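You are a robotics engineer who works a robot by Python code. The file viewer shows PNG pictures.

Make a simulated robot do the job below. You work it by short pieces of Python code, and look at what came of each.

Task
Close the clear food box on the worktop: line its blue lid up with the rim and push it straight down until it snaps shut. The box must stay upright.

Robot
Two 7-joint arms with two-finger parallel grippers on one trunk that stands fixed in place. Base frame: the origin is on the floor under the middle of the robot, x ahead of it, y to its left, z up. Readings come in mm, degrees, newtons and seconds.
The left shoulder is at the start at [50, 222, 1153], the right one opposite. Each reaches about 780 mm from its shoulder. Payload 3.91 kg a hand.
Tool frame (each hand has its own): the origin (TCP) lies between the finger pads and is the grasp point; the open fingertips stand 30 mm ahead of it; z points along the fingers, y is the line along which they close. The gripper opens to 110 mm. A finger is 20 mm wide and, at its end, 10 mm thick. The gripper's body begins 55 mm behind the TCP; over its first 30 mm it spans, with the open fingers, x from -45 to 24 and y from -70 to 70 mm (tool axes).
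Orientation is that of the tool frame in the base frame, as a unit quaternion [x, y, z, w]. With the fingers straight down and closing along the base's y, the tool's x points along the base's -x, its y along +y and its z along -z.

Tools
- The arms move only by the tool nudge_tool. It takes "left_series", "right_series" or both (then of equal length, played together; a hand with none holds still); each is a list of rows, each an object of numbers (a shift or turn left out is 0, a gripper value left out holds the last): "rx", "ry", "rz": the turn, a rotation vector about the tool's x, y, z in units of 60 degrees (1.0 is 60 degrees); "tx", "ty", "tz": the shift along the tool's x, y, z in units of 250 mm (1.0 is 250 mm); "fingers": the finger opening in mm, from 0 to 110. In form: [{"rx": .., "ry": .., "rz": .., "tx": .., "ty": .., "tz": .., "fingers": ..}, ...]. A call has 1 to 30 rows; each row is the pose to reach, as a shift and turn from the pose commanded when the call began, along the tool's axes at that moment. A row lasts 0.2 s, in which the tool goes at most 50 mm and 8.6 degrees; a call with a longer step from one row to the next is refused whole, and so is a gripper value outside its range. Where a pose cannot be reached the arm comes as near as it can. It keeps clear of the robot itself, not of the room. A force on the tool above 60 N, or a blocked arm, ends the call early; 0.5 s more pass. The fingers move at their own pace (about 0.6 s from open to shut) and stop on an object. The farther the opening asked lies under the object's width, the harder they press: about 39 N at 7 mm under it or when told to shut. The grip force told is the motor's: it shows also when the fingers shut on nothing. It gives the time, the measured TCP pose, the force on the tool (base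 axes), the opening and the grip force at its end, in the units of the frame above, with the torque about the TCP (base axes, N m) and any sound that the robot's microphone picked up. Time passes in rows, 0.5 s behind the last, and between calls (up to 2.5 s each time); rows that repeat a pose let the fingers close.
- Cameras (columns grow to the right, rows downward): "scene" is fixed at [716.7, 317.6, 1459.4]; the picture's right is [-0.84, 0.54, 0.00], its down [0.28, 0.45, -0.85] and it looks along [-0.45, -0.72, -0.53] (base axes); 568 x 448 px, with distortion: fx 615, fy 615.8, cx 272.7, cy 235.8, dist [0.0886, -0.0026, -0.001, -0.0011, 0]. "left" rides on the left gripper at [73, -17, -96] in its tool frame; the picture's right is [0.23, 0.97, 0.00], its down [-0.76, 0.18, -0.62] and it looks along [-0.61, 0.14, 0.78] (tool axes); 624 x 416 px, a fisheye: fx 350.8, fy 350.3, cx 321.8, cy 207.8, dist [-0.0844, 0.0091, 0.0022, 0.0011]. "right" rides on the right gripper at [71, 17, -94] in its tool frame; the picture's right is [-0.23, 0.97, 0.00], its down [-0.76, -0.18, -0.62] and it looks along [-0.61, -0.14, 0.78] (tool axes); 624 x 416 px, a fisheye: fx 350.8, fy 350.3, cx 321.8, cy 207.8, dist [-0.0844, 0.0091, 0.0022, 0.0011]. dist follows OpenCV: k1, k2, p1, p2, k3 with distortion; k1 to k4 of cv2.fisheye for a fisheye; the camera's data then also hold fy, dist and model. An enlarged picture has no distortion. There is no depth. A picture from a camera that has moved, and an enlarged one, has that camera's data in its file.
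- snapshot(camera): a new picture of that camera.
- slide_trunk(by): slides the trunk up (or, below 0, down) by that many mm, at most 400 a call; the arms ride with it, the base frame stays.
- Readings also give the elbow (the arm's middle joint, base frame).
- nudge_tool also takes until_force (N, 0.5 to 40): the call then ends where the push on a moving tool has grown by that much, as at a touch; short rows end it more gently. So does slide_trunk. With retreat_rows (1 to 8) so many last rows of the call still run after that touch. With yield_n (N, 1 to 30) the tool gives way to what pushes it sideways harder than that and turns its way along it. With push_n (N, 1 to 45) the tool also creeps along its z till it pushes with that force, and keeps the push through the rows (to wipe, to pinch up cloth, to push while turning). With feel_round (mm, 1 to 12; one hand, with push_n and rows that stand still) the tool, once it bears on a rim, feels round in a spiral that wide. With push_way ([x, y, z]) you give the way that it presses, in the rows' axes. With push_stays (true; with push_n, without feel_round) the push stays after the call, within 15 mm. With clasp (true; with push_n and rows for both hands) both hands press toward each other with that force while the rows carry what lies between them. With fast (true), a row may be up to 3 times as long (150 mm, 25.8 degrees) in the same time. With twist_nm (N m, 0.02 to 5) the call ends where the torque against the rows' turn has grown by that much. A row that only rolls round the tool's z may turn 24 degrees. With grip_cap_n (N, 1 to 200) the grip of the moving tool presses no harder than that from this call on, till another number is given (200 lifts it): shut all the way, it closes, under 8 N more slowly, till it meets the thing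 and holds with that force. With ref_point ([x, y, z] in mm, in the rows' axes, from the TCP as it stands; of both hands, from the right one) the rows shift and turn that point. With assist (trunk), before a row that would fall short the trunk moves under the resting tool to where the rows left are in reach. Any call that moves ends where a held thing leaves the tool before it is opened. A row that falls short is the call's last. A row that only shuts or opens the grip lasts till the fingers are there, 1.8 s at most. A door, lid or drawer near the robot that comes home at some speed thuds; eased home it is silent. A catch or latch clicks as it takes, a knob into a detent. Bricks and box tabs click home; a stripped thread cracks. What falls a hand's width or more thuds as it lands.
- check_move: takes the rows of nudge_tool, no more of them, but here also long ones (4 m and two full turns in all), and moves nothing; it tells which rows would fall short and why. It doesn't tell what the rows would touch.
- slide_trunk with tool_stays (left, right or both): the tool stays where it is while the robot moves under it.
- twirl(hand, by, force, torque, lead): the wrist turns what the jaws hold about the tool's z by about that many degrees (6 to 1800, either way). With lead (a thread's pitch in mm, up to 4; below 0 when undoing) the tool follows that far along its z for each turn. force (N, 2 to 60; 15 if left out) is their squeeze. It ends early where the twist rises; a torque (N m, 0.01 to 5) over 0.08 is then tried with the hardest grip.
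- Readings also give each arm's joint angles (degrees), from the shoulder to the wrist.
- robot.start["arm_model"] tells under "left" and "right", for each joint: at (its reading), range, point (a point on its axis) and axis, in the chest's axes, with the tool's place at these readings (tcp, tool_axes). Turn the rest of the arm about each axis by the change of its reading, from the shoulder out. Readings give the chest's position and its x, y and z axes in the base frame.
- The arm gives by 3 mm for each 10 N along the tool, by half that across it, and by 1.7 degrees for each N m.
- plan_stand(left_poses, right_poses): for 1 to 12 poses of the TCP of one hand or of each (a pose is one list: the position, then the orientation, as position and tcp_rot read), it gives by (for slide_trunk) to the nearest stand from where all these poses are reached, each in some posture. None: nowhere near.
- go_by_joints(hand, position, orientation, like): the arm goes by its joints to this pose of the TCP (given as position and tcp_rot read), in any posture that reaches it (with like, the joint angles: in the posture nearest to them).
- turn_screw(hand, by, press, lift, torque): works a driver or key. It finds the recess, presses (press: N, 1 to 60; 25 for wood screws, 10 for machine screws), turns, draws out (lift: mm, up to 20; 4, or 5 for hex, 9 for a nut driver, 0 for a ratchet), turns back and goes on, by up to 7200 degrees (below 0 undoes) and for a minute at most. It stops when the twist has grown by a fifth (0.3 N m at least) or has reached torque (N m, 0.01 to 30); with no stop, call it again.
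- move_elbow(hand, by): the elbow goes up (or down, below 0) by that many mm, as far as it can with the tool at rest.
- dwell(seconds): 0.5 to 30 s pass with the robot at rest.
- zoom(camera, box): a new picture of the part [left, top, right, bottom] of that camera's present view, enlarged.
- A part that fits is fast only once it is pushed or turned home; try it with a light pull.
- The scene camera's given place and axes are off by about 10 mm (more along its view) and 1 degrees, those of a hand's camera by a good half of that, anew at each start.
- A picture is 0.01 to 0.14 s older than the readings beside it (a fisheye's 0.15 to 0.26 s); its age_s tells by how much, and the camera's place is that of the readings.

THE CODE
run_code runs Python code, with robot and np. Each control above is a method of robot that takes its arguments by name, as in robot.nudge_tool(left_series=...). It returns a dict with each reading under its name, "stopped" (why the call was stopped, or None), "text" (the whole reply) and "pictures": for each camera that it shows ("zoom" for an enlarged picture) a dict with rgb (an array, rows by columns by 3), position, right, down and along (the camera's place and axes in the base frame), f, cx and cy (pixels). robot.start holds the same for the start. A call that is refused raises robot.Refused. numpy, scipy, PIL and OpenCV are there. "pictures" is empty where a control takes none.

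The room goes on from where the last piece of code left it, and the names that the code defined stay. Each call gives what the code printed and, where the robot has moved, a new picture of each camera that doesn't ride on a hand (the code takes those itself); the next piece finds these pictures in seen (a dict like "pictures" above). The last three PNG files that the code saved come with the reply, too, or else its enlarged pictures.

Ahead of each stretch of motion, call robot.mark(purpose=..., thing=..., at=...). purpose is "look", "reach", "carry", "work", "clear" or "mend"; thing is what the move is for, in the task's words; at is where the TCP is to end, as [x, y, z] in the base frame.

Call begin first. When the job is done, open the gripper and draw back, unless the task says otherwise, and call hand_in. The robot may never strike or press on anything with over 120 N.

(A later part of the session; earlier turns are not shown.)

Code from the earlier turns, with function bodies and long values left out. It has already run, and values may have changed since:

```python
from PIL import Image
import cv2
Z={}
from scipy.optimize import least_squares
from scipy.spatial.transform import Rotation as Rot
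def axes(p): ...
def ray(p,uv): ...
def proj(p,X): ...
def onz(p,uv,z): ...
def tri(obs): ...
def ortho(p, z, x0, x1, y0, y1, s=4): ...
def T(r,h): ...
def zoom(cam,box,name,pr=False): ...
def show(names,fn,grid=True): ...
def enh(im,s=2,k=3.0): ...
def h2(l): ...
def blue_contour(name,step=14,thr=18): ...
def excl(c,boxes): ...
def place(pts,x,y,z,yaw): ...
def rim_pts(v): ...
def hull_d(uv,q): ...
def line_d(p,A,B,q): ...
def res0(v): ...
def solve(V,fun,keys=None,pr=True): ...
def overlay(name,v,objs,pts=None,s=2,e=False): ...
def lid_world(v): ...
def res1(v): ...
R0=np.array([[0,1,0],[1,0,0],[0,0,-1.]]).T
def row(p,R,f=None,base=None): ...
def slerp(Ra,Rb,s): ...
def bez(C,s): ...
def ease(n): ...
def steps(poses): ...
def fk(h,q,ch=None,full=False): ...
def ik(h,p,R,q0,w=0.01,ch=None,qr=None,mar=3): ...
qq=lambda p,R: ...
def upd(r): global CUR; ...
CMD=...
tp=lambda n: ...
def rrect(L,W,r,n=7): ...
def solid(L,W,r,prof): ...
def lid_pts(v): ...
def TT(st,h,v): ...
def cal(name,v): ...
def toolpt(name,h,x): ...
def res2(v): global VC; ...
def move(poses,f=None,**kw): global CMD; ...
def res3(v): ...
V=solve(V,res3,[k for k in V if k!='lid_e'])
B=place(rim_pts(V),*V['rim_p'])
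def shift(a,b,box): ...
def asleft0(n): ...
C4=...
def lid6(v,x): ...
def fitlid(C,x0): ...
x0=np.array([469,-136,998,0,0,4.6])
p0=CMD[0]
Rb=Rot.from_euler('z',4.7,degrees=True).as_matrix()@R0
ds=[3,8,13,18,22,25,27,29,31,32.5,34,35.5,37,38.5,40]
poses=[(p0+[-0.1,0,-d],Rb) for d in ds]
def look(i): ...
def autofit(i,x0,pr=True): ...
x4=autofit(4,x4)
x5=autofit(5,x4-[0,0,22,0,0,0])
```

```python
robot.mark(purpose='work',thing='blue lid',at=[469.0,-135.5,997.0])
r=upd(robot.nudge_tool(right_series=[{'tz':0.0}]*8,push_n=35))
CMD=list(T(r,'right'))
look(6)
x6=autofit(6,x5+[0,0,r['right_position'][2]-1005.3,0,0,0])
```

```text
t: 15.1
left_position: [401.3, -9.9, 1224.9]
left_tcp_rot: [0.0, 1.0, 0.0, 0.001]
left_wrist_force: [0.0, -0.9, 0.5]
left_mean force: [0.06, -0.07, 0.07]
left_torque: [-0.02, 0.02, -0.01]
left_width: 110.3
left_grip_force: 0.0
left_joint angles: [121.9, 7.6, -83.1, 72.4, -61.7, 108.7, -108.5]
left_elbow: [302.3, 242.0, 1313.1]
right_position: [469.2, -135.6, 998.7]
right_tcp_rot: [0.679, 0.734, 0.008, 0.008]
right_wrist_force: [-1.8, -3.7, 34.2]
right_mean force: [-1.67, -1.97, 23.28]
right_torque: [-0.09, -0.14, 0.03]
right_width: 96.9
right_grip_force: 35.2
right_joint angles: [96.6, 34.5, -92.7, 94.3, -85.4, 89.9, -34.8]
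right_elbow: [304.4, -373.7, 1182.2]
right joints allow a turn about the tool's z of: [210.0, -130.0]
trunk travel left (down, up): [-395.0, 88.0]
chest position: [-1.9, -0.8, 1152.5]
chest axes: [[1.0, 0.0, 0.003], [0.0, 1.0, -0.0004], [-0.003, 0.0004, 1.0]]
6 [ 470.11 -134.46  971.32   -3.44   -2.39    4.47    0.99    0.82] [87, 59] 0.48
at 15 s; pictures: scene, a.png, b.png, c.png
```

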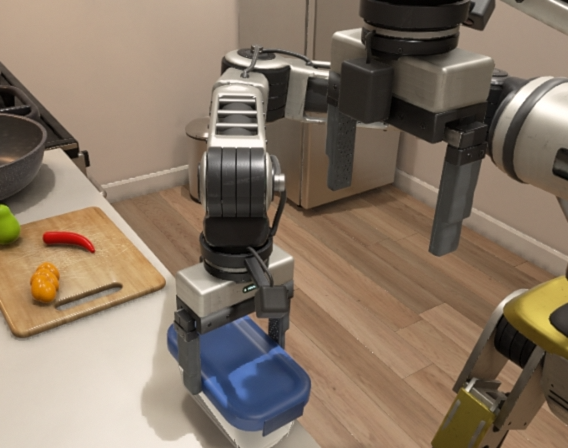

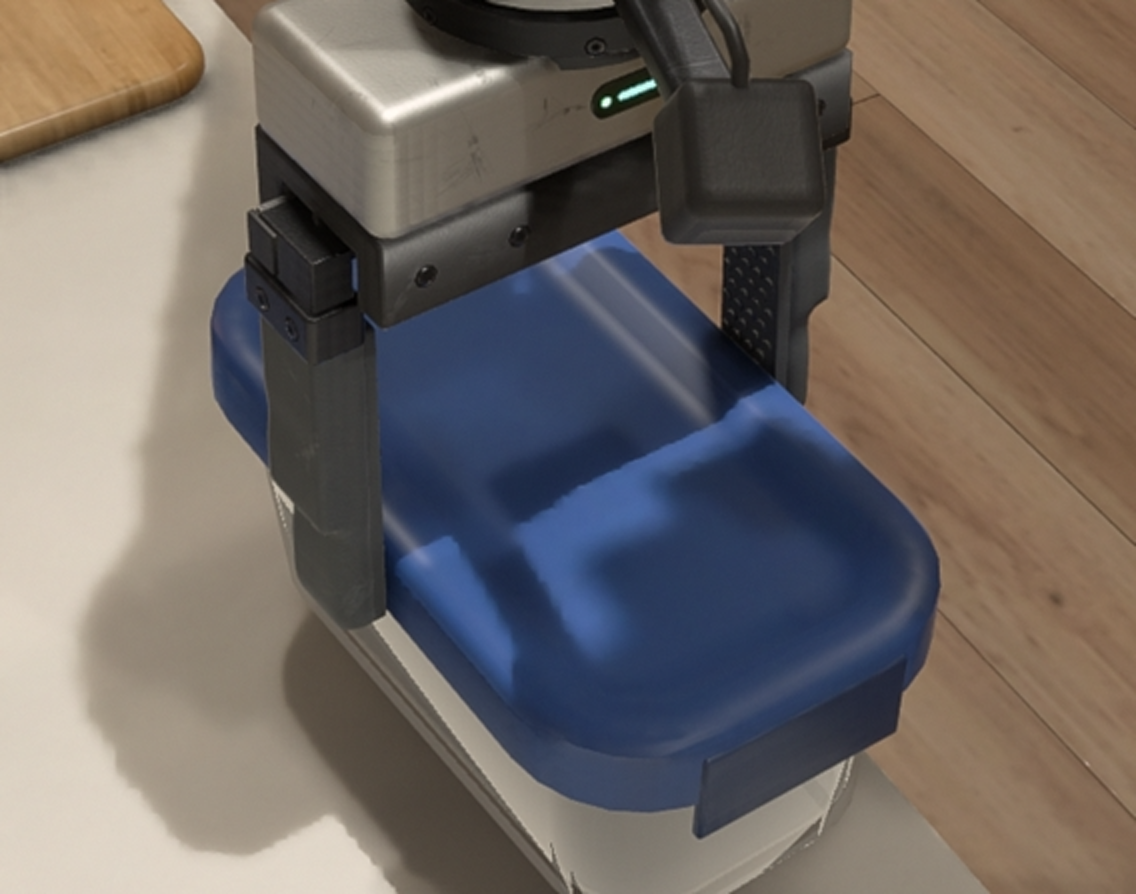

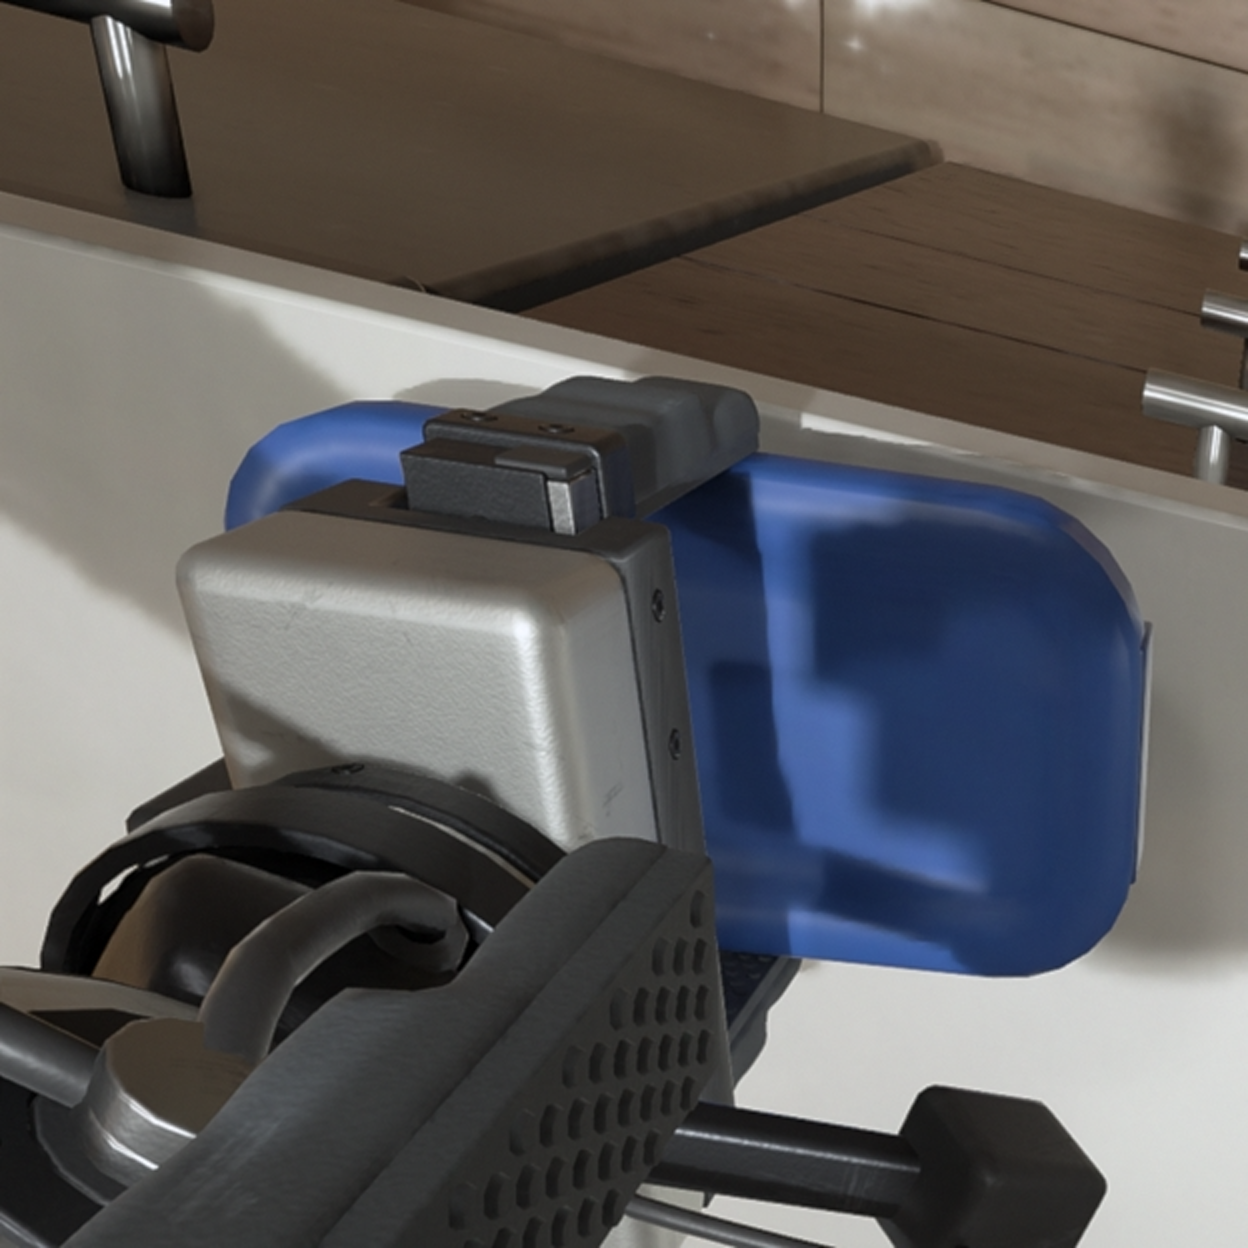

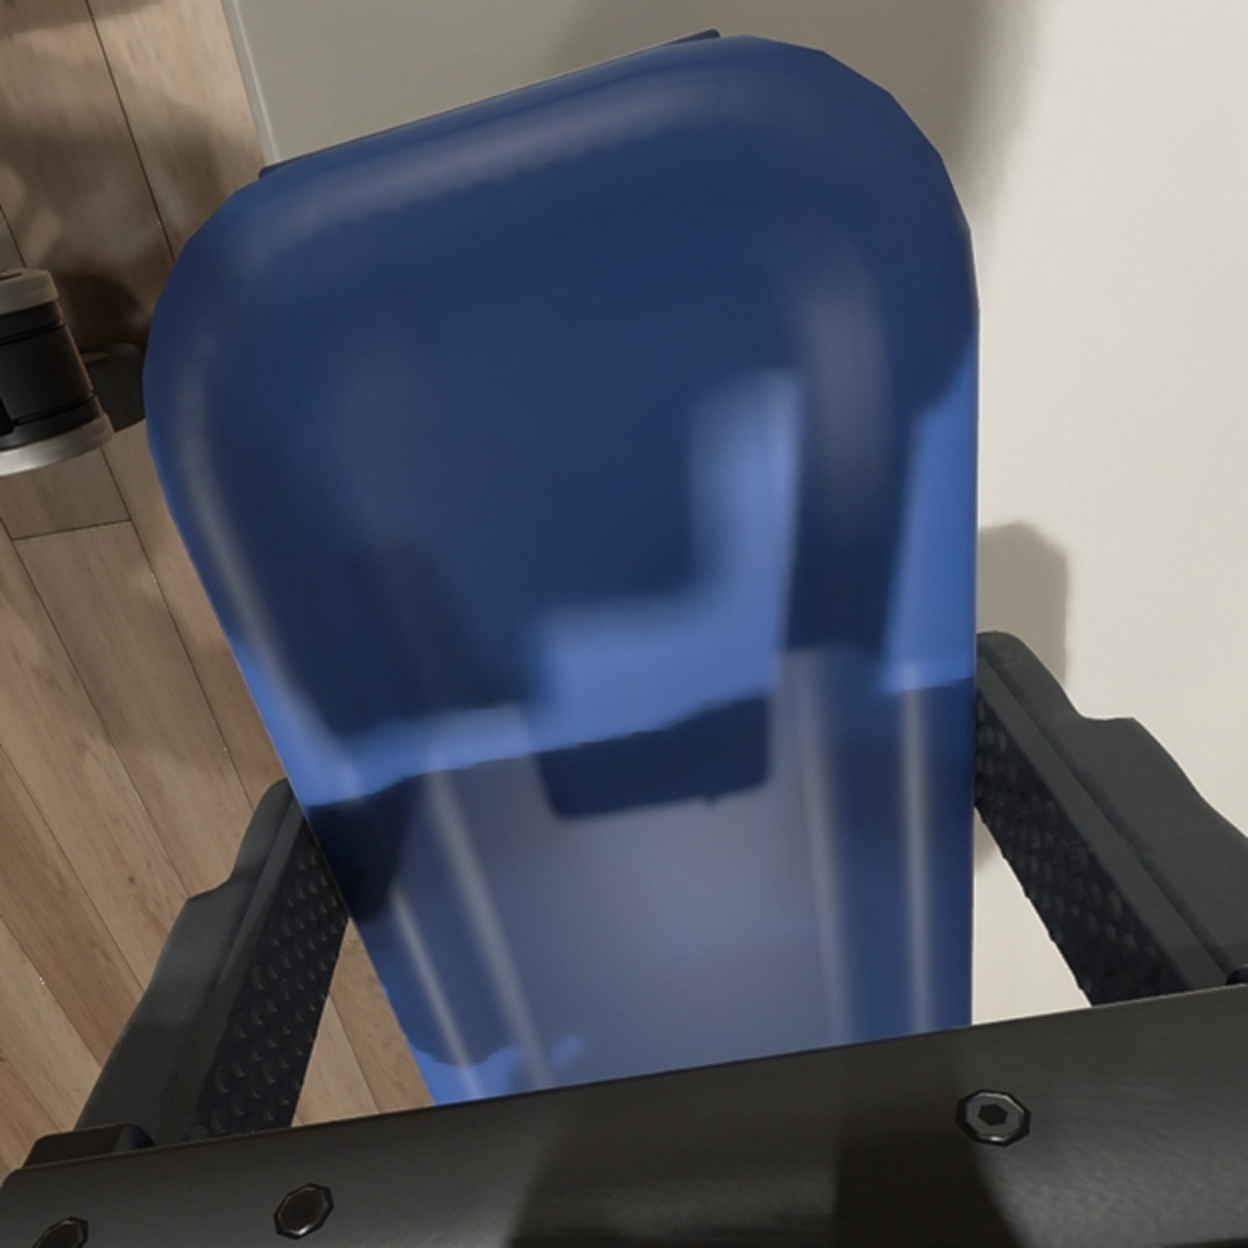

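```python
print(r['text'][-300:], r.keys())
def regleft(n,ref='l_4'):
    # camera shift from static patches
    pat=[((40,55,110,105),840.),((440,55,500,100),100.),((565,175,620,212),807.),((395,30,440,65),0.),((596,138,624,170),640.)]
    p0=cal(ref,V);X=[];U=[]
    for bx,z in pat:
        try: d,cc=shift(ref,n,bx)
        except Exception: continue
        c=np.array([(bx[0]+bx[2])/2,(bx[1]+bx[3])/2]); X.append(onz(p0,c,z)[0]);U.append(c+d); print(z,d,cc)
    def f(x):
        q=dict(p0);q['position']=p0['position']+x[:3]; q['right'],q['down'],q['along']=(Rot.from_rotvec(np.radians(x[3:])).as_matrix()@axes(p0)).T
        return np.r_[(proj(q,X)-U).ravel()/0.2,x/[3,3,1,.1,.1,.1]]
    x=least_squares(f,np.zeros(6)).x; print('cam shift',x)
    asleft0(n); Z[n]['position']=Z[n]['position']+x[:3]
    Z[n]['right'],Z[n]['down'],Z[n]['along']=(Rot.from_rotvec(np.radians(x[3:])).as_matrix()@axes(Z[n])).T
regleft('l_6')
x6=autofit(6,x6);x6=autofit(6,x6)
for x in (x5,x6):
    W=lid6(V,x)[:28]; print(W[[3,10,17,24]])
print(B[56:][[3,10,17,24]])
for n,f in zip(['s_6','l_6'],'ab'): Image.fromarray(overlay(n,V,[lid6(V,x6),B])).save(f+'.png')
zoom('scene',[170,360,280,448],'s_6b')
Image.fromarray(np.vstack([enh(Z[n]['rgb'][230:447,110:480],3,2) for n in('s_5','s_6')])).save('c.png')
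```

```text
, 34.5, -92.7, 94.3, -85.4, 89.9, -34.8]
right_elbow: [304.4, -373.7, 1182.2]
right joints allow a turn about the tool's z of: [210.0, -130.0]
trunk travel left (down, up): [-395.0, 88.0]
chest position: [-1.9, -0.8, 1152.5]
chest axes: [[1.0, 0.0, 0.003], [0.0, 1.0, -0.0004], [-0.003, 0.0004, 1.0]] dict_keys(['stopped', 'text', 't', 'left_position', 'left_tcp_rot', 'left_wrist_force', 'left_mean force', 'left_torque', 'left_width', 'left_grip_force', 'left_joint angles', 'left_elbow', 'right_position', 'right_tcp_rot', 'right_wrist_force', 'right_mean force', 'right_torque', 'right_width', 'right_grip_force', 'right_joint angles', 'right_elbow', "right joints allow a turn about the tool's z of", 'trunk travel left (down, up)', 'chest position', 'chest axes', 'pictures'])
840.0 [0.96 2.07] 0.99
100.0 [ 0.11 -0.44] 0.95
807.0 [-0.69  2.64] 1.0
0.0 [ 0.34 -0.47] 0.89
640.0 [-0.29  1.53] 0.99
cam shift [-2.38  0.27  0.5  -0.03 -0.1   0.12]
6 [ 469.46 -135.38  970.07   -3.48   -2.2     4.6     0.92    0.24] [92, 128] 0.48
6 [ 469.46 -135.38  970.07   -3.48   -2.2     4.6     0.92    0.24] [92, 128] 0.48
[[ 502.44  -56.53  973.83]
 [ 422.73  -63.07  975.02]
 [ 435.2  -214.84  976.42]
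 [ 514.91 -208.31  975.24]]
[[ 503.29  -56.37  966.98]
 [ 423.62  -62.86  963.9 ]
 [ 435.62 -214.4   973.16]
 [ 515.29 -207.9   976.23]]
[[ 499.77  -60.59  974.57]
 [ 426.66  -66.49  974.57]
 [ 438.39 -211.76  974.57]
 [ 511.5  -205.86  974.57]]
at 15 s; pictures: a.png, b.png, c.png
```

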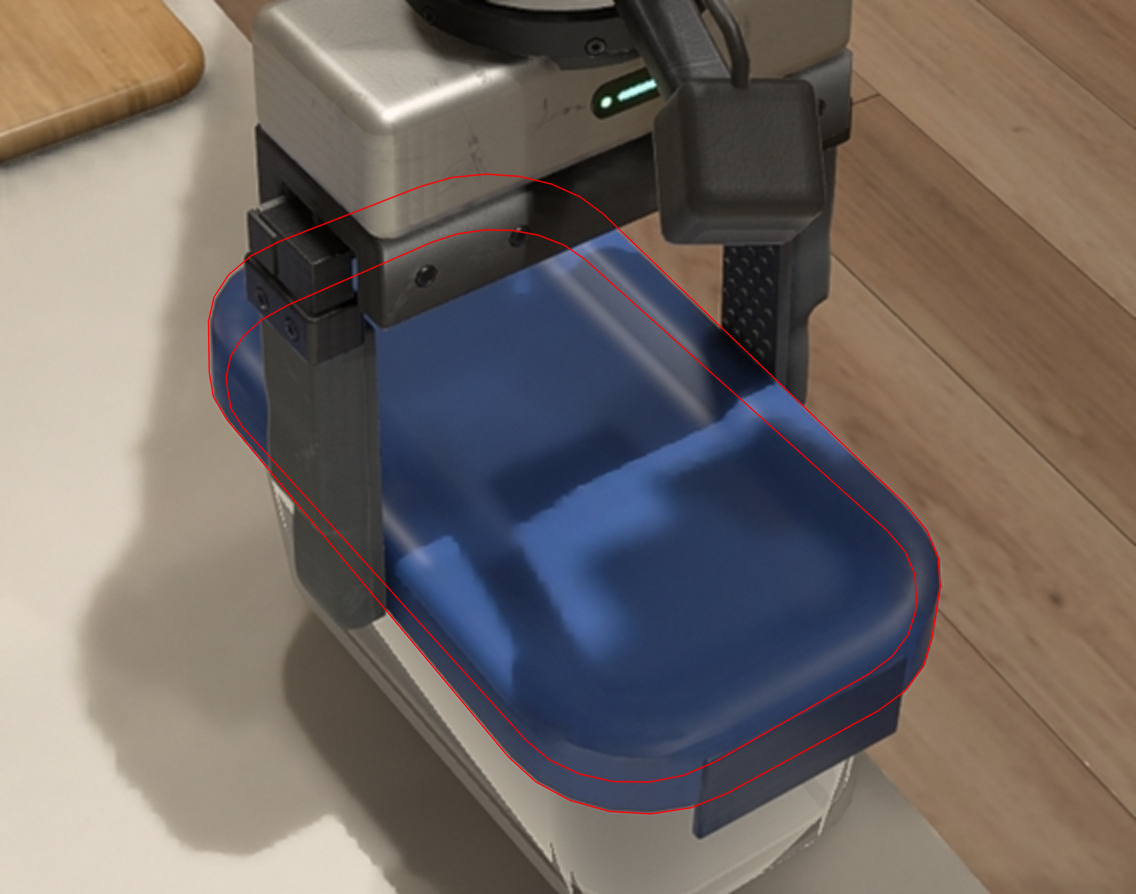

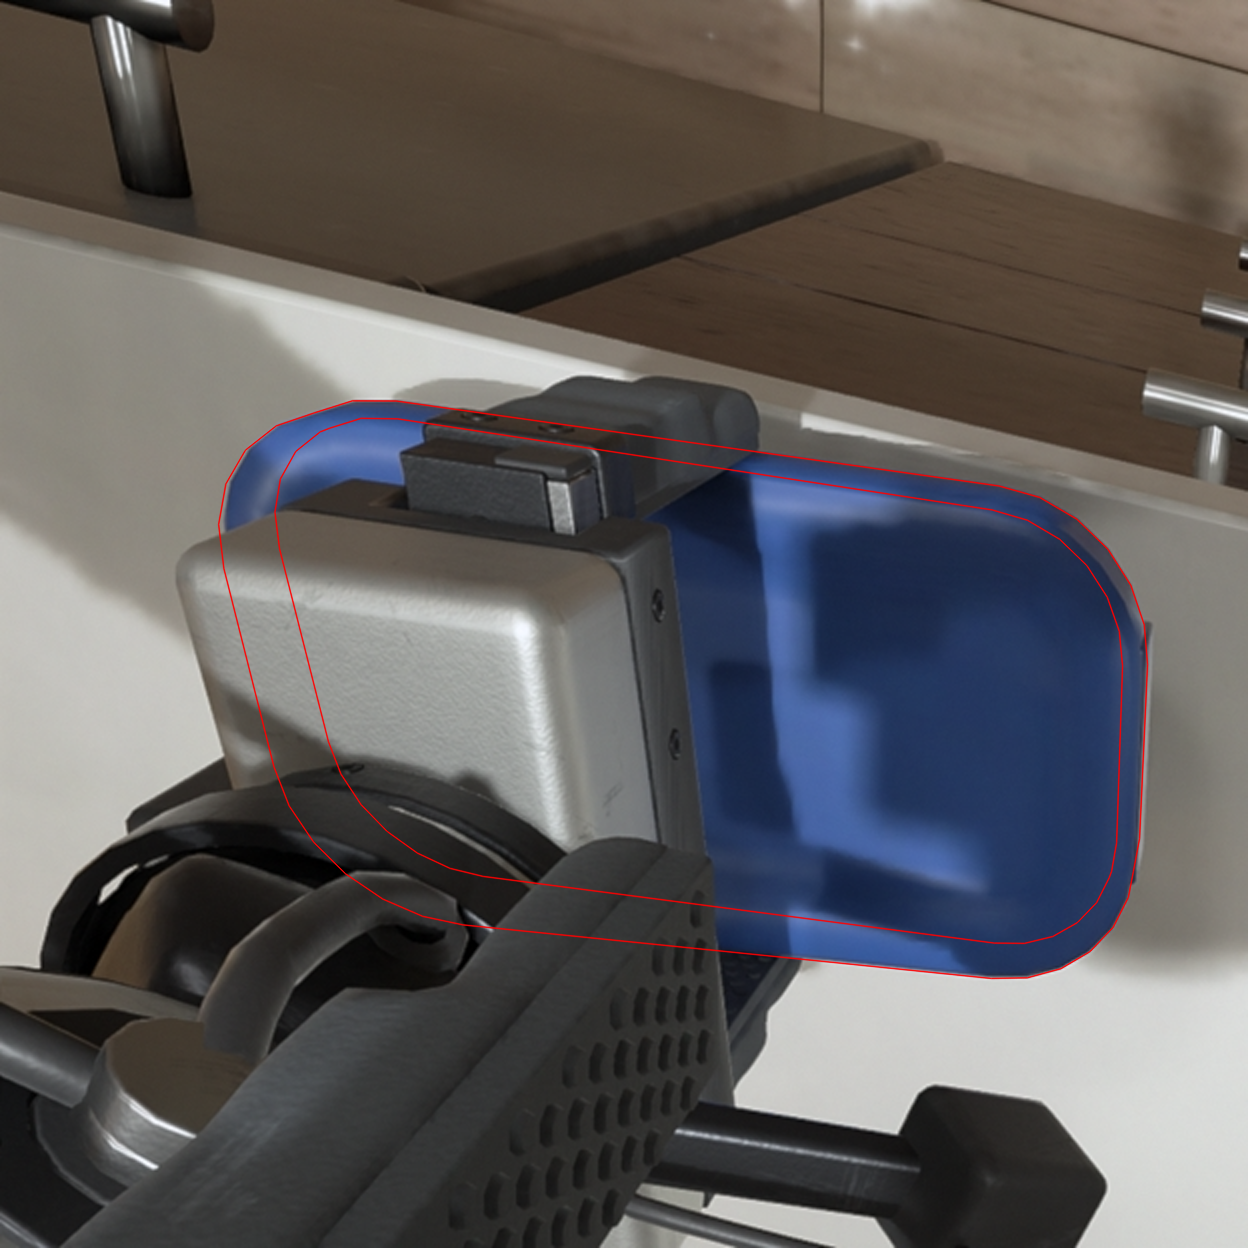

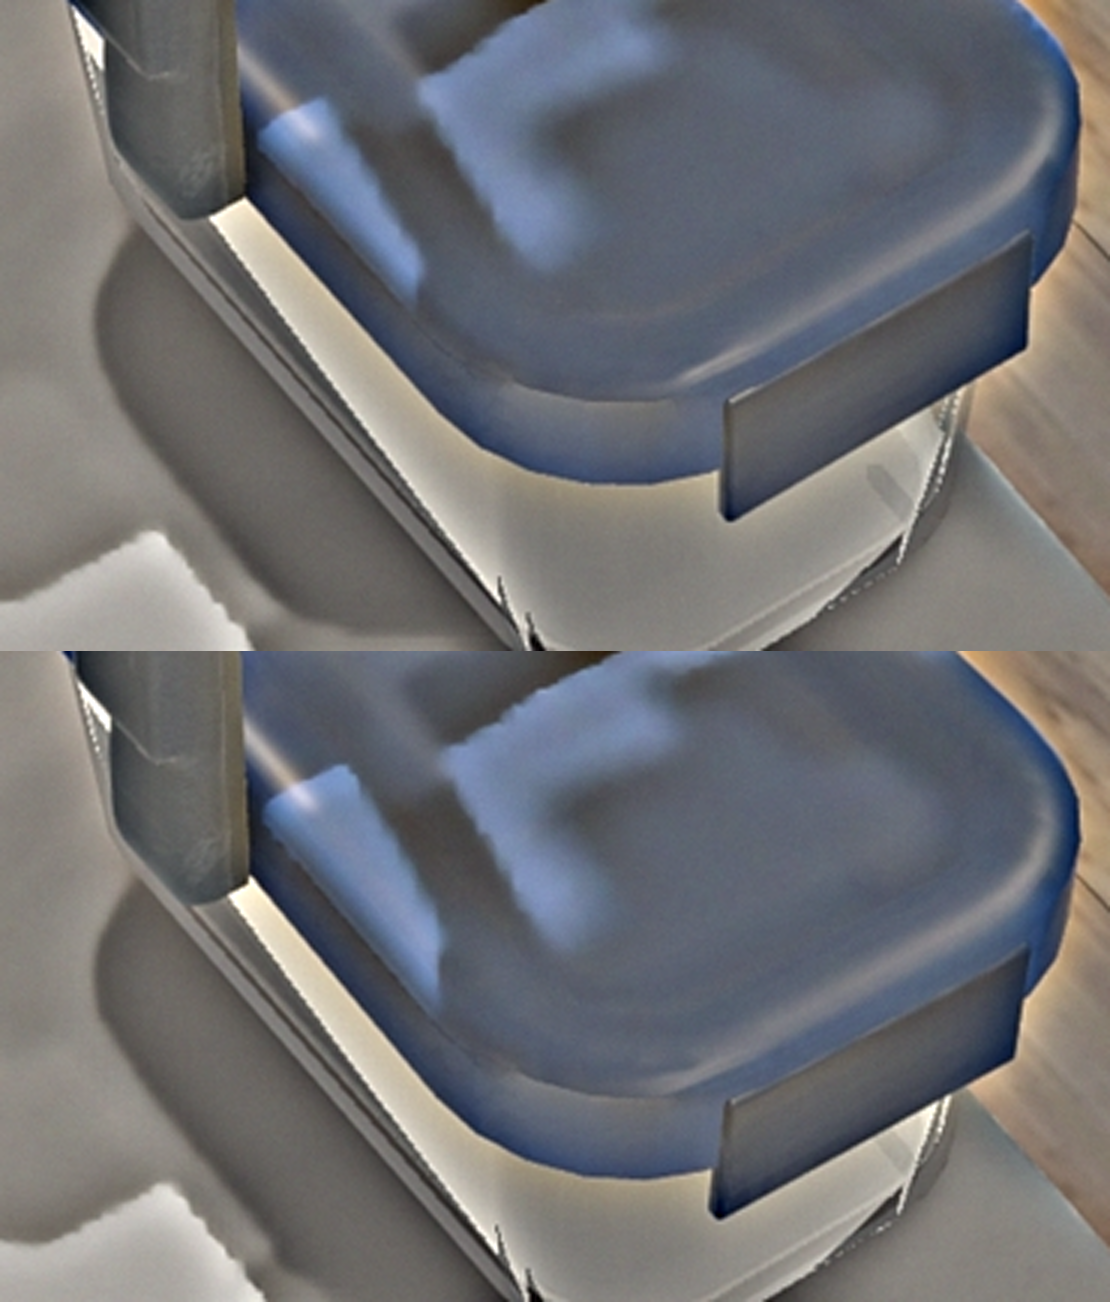

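```python
r=upd(robot.dwell(seconds=0.5))
```

```text
t: 15.6
left_position: [401.3, -10.0, 1225.1]
left_tcp_rot: [0.0, 1.0, 0.0, 0.001]
left_wrist_force: [-0.2, -0.3, 0.4]
left_mean force: [-0.16, -0.12, -0.1]
left_torque: [-0.02, -0.01, -0.05]
left_width: 110.3
left_grip_force: 0.0
left_joint angles: [121.9, 7.5, -83.1, 72.3, -61.7, 108.7, -108.5]
left_elbow: [302.3, 242.0, 1313.1]
right_position: [469.2, -135.5, 998.7]
right_tcp_rot: [0.679, 0.734, 0.008, 0.008]
right_wrist_force: [-2.2, -3.2, 34.0]
right_mean force: [-2.22, -2.78, 33.97]
right_torque: [-0.04, -0.17, 0.06]
right_width: 96.9
right_grip_force: 35.1
right_joint angles: [96.6, 34.5, -92.7, 94.3, -85.4, 89.9, -34.8]
right_elbow: [304.4, -373.7, 1182.2]
trunk travel left (down, up): [-395.0, 88.0]
chest position: [-1.9, -0.7, 1152.5]
chest axes: [[1.0, 0.0, 0.0029], [0.0, 1.0, -0.0004], [-0.0029, 0.0004, 1.0]]
at 16 s; pictures: scene
```

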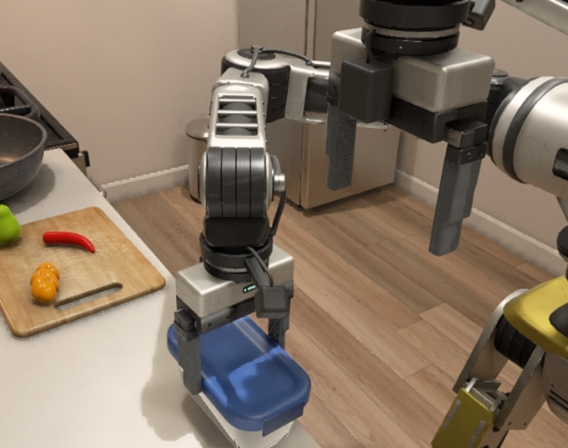

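```python
robot.mark(purpose='mend',thing='blue lid',at=[469.7,-137.5,1001.0])
rows=[dict(tx=a/250,ty=b/250,tz=c/250) for a,b,c in [(0,0,-5),(-0.3,0.1,-10),(-1.2,0.4,-12.5),(-2.0,0.6,-12.5)]]
r=upd(robot.nudge_tool(right_series=rows))
look(7); regleft('l_7')
x7=autofit(7,x6+[0,-1.5,r['right_position'][2]-998.7,0,1.3,0]);x7=autofit(7,x7)
print(lid6(V,x7)[:28][[3,10,17,24]])
print(shift('s_4','s_7',(262,418,300,446)))
```

```text
t: 16.6
left_position: [403.8, -7.7, 1225.3]
left_tcp_rot: [0.0, 1.0, 0.0, 0.001]
left_wrist_force: [0.2, 0.5, 0.4]
left_torque: [-0.02, 0.02, -0.01]
left_width: 110.3
left_grip_force: 0.2
left_joint angles: [122.0, 7.5, -83.1, 72.2, -61.7, 108.9, -108.5]
left_elbow: [300.6, 242.6, 1311.6]
right_position: [470.2, -136.7, 995.7]
right_tcp_rot: [0.679, 0.734, 0.002, -0.005]
right_wrist_force: [0.2, 3.1, 4.8]
right_torque: [0.26, 0.24, -0.04]
right_width: 96.9
right_grip_force: 34.3
right_joint angles: [96.3, 34.5, -92.5, 93.2, -84.2, 90.4, -35.9]
right_elbow: [306.7, -374.1, 1181.3]
right joints allow a turn about the tool's z of: [210.0, -130.0]
trunk travel left (down, up): [-395.0, 88.0]
chest position: [-0.7, -0.1, 1152.4]
chest axes: [[1.0, 0.0, 0.0006], [0.0, 1.0, -0.0005], [-0.0006, 0.0005, 1.0]]
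840.0 [0.25 0.22] 0.99
100.0 [-0.   -0.14] 0.99
807.0 [-0.27  0.13] 1.0
0.0 [ 0.15 -0.12] 0.97
640.0 [-0.2   0.02] 1.0
cam shift [-0.34  0.27  0.37 -0.01 -0.02  0.  ]
7 [ 469.84 -136.27  967.66   -1.9    -0.34    4.62    0.84   -0.15] [94, 135] 0.54
7 [ 469.84 -136.28  967.68   -1.92   -0.3     4.62    0.86   -0.17] [94, 134] 0.53
[[ 503.58  -57.2   965.34]
 [ 423.85  -63.66  964.92]
 [ 436.11 -215.37  970.02]
 [ 515.84 -208.91  970.44]]
(array([-0.67,  1.33], dtype=float32), 0.96)
at 17 s; pictures: scene, a.png, b.png, c.png
```

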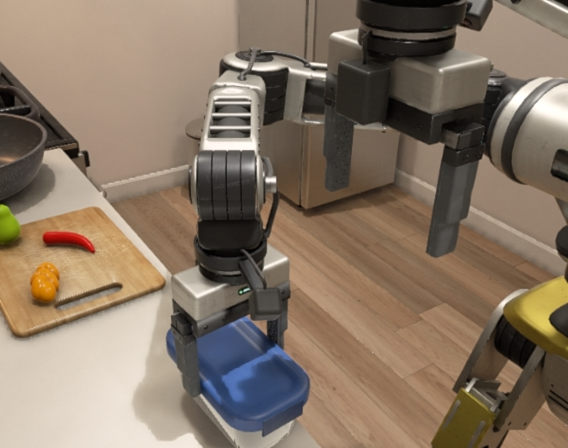

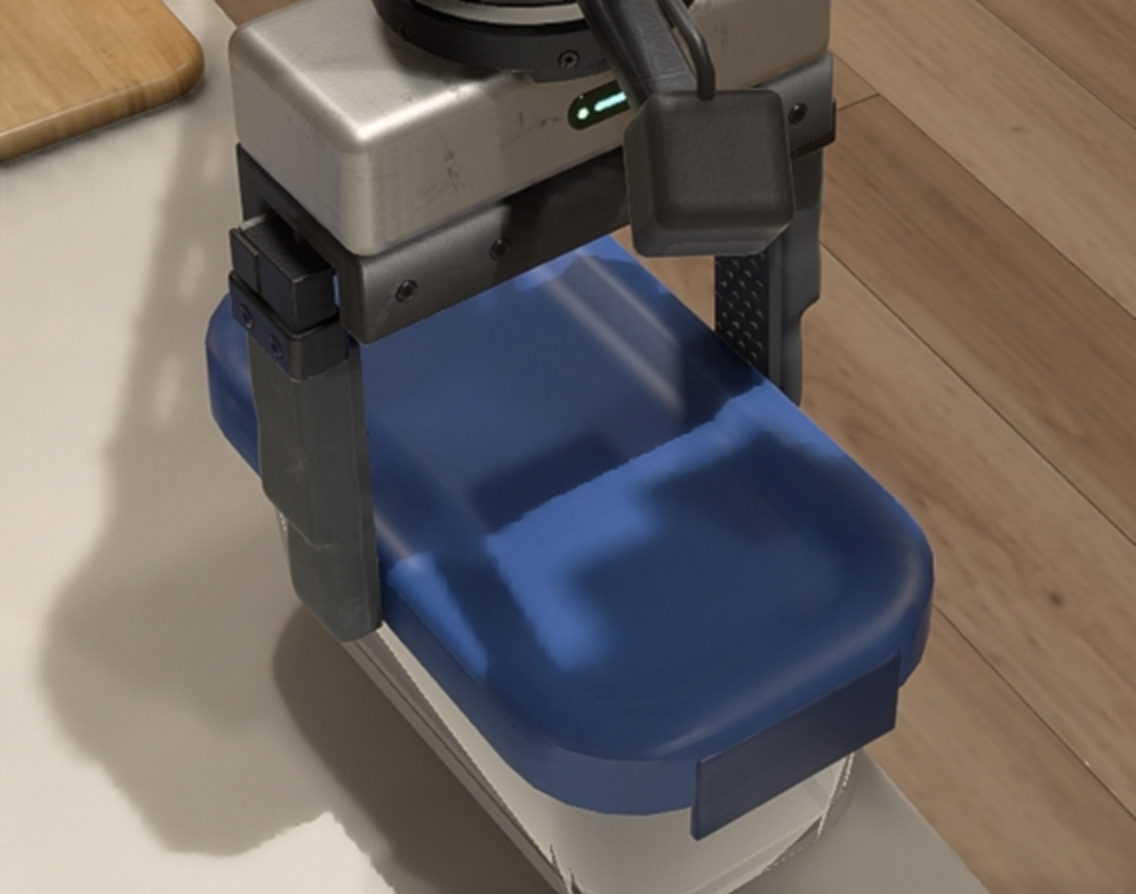

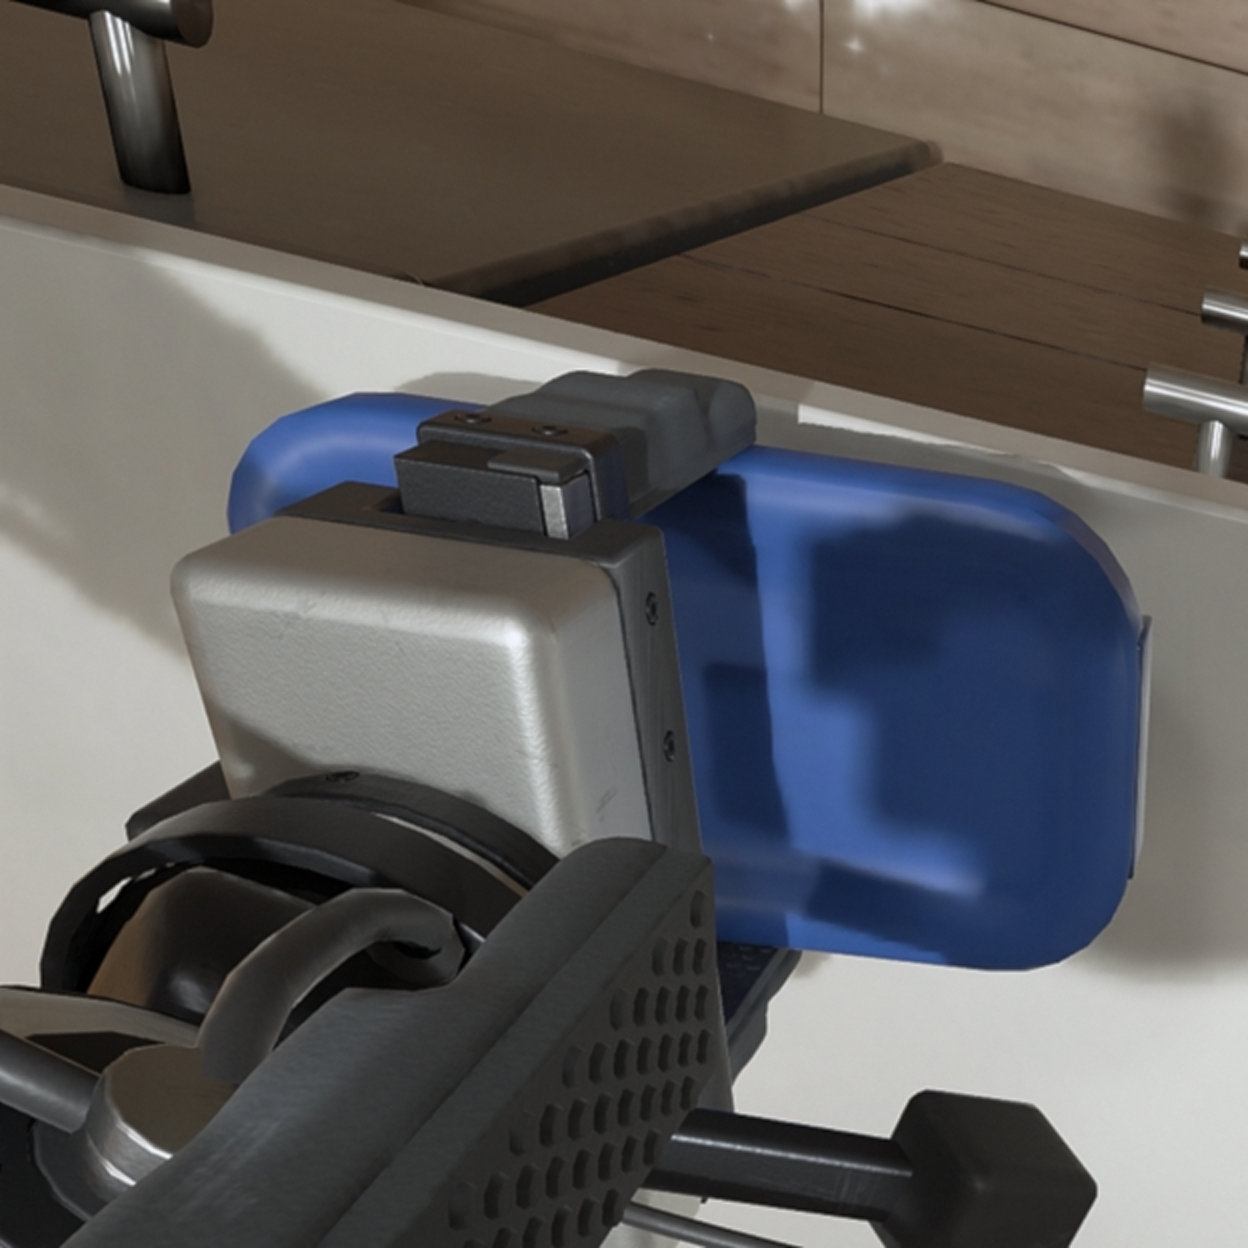

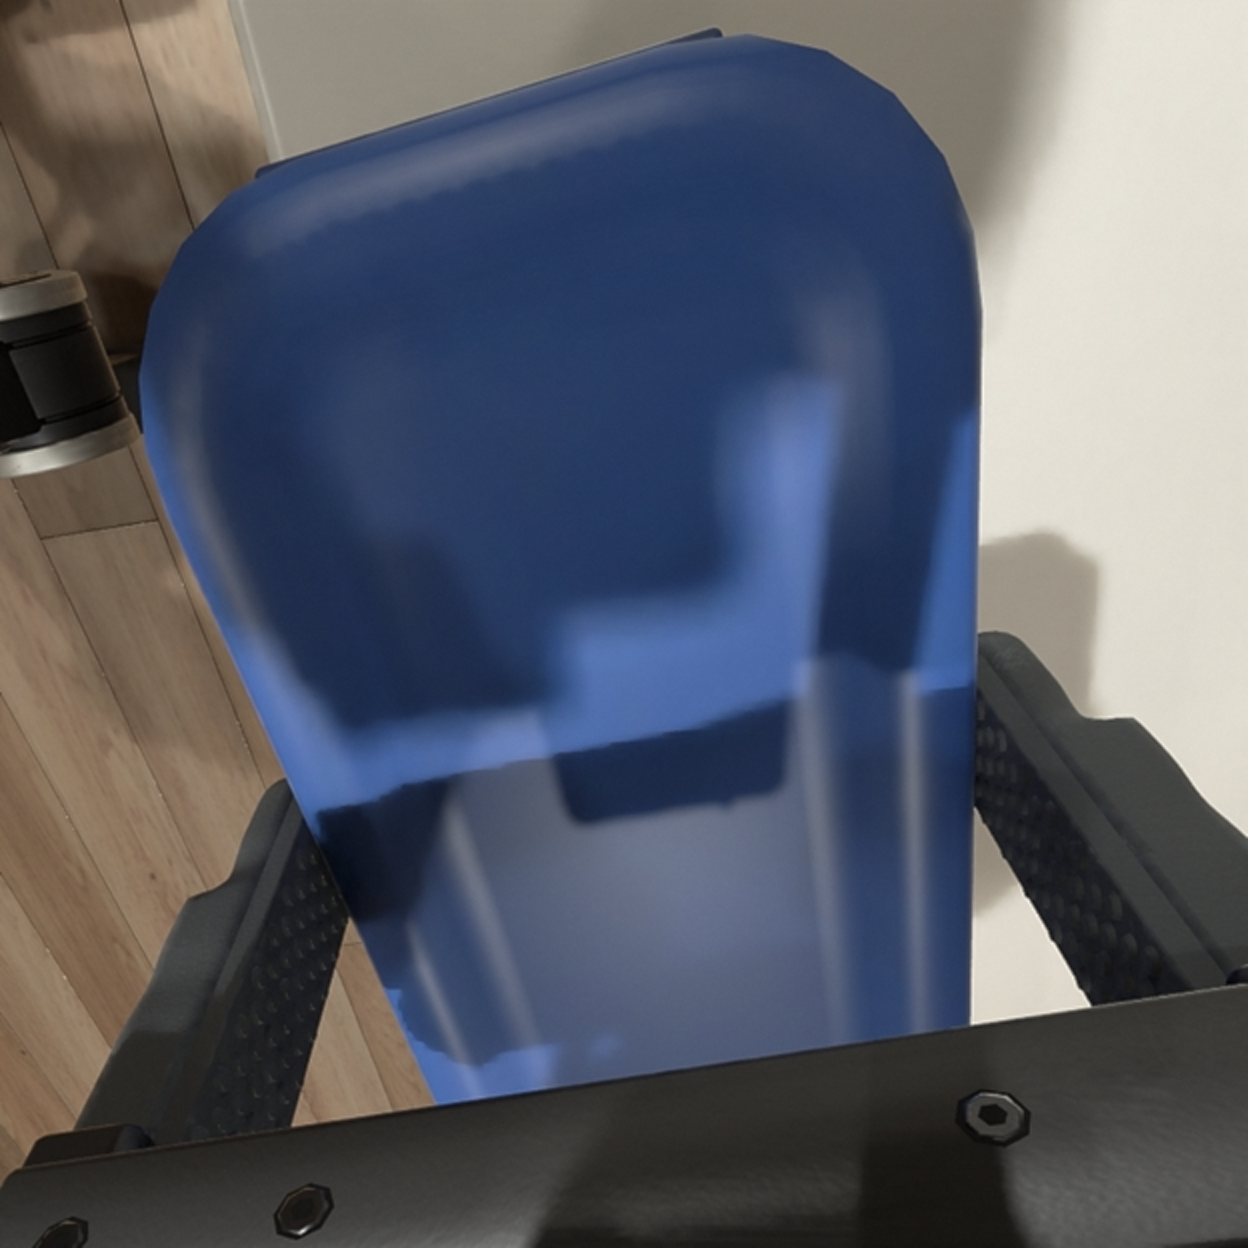

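```python
robot.mark(purpose='work',thing='blue lid',at=[470.0,-136.7,992.0])
z0=r['right_position'][2]
r=upd(robot.nudge_tool(right_series=[{'tz':0.0}]*8,push_n=35))
look(8); regleft('l_8')
x8=x7+[0,0,r['right_position'][2]-z0,0,0,0]; x8[3:5]=0
x8=autofit(8,x8);x8=autofit(8,x8)
print(lid6(V,x8)[:28][[3,10,17,24]])
```

```text
t: 18.4
left_position: [401.1, -7.7, 1224.7]
left_tcp_rot: [0.0, 1.0, -0.001, 0.001]
left_wrist_force: [-0.3, -0.8, -0.6]
left_mean force: [-0.09, -0.1, -0.06]
left_torque: [0.0, -0.02, 0.01]
left_width: 110.3
left_grip_force: 0.1
left_joint angles: [121.9, 7.5, -83.1, 72.3, -61.7, 108.8, -108.5]
left_elbow: [303.0, 240.4, 1310.6]
right_position: [470.6, -135.1, 990.5]
right_tcp_rot: [0.678, 0.735, 0.006, 0.002]
right_wrist_force: [-2.9, -1.7, 34.2]
right_mean force: [-1.95, -0.93, 27.27]
right_torque: [-0.02, 0.19, -0.04]
right_width: 96.9
right_grip_force: 35.3
right_joint angles: [95.7, 34.4, -92.7, 93.5, -85.4, 89.7, -35.5]
right_elbow: [309.0, -374.9, 1176.0]
right joints allow a turn about the tool's z of: [210.0, -130.0]
trunk travel left (down, up): [-395.0, 88.0]
chest position: [-2.3, 0.7, 1153.8]
chest axes: [[1.0, 0.0, 0.003], [0.0, 1.0, -0.0006], [-0.003, 0.0006, 1.0]]
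heard: snap
840.0 [1.29 1.9 ] 0.99
100.0 [ 0.43 -0.61] 0.97
807.0 [-0.69  2.55] 1.0
0.0 [ 0.58 -0.76] 1.0
640.0 [-0.14  1.49] 0.98
cam shift [-2.55  0.42  0.67 -0.05 -0.11  0.14]
8 [ 469.8  -135.83  965.62   -0.47    0.57    4.67    1.03    0.14] [90, 116] 0.45
8 [ 469.8  -135.84  965.62   -0.47    0.56    4.67    1.02    0.14] [89, 117] 0.46
[[ 503.46  -56.7   964.6 ]
 [ 423.74  -63.2   965.38]
 [ 436.14 -214.99  966.64]
 [ 515.86 -208.48  965.85]]
at 18 s; pictures: scene, a.png, b.png, c.png
```

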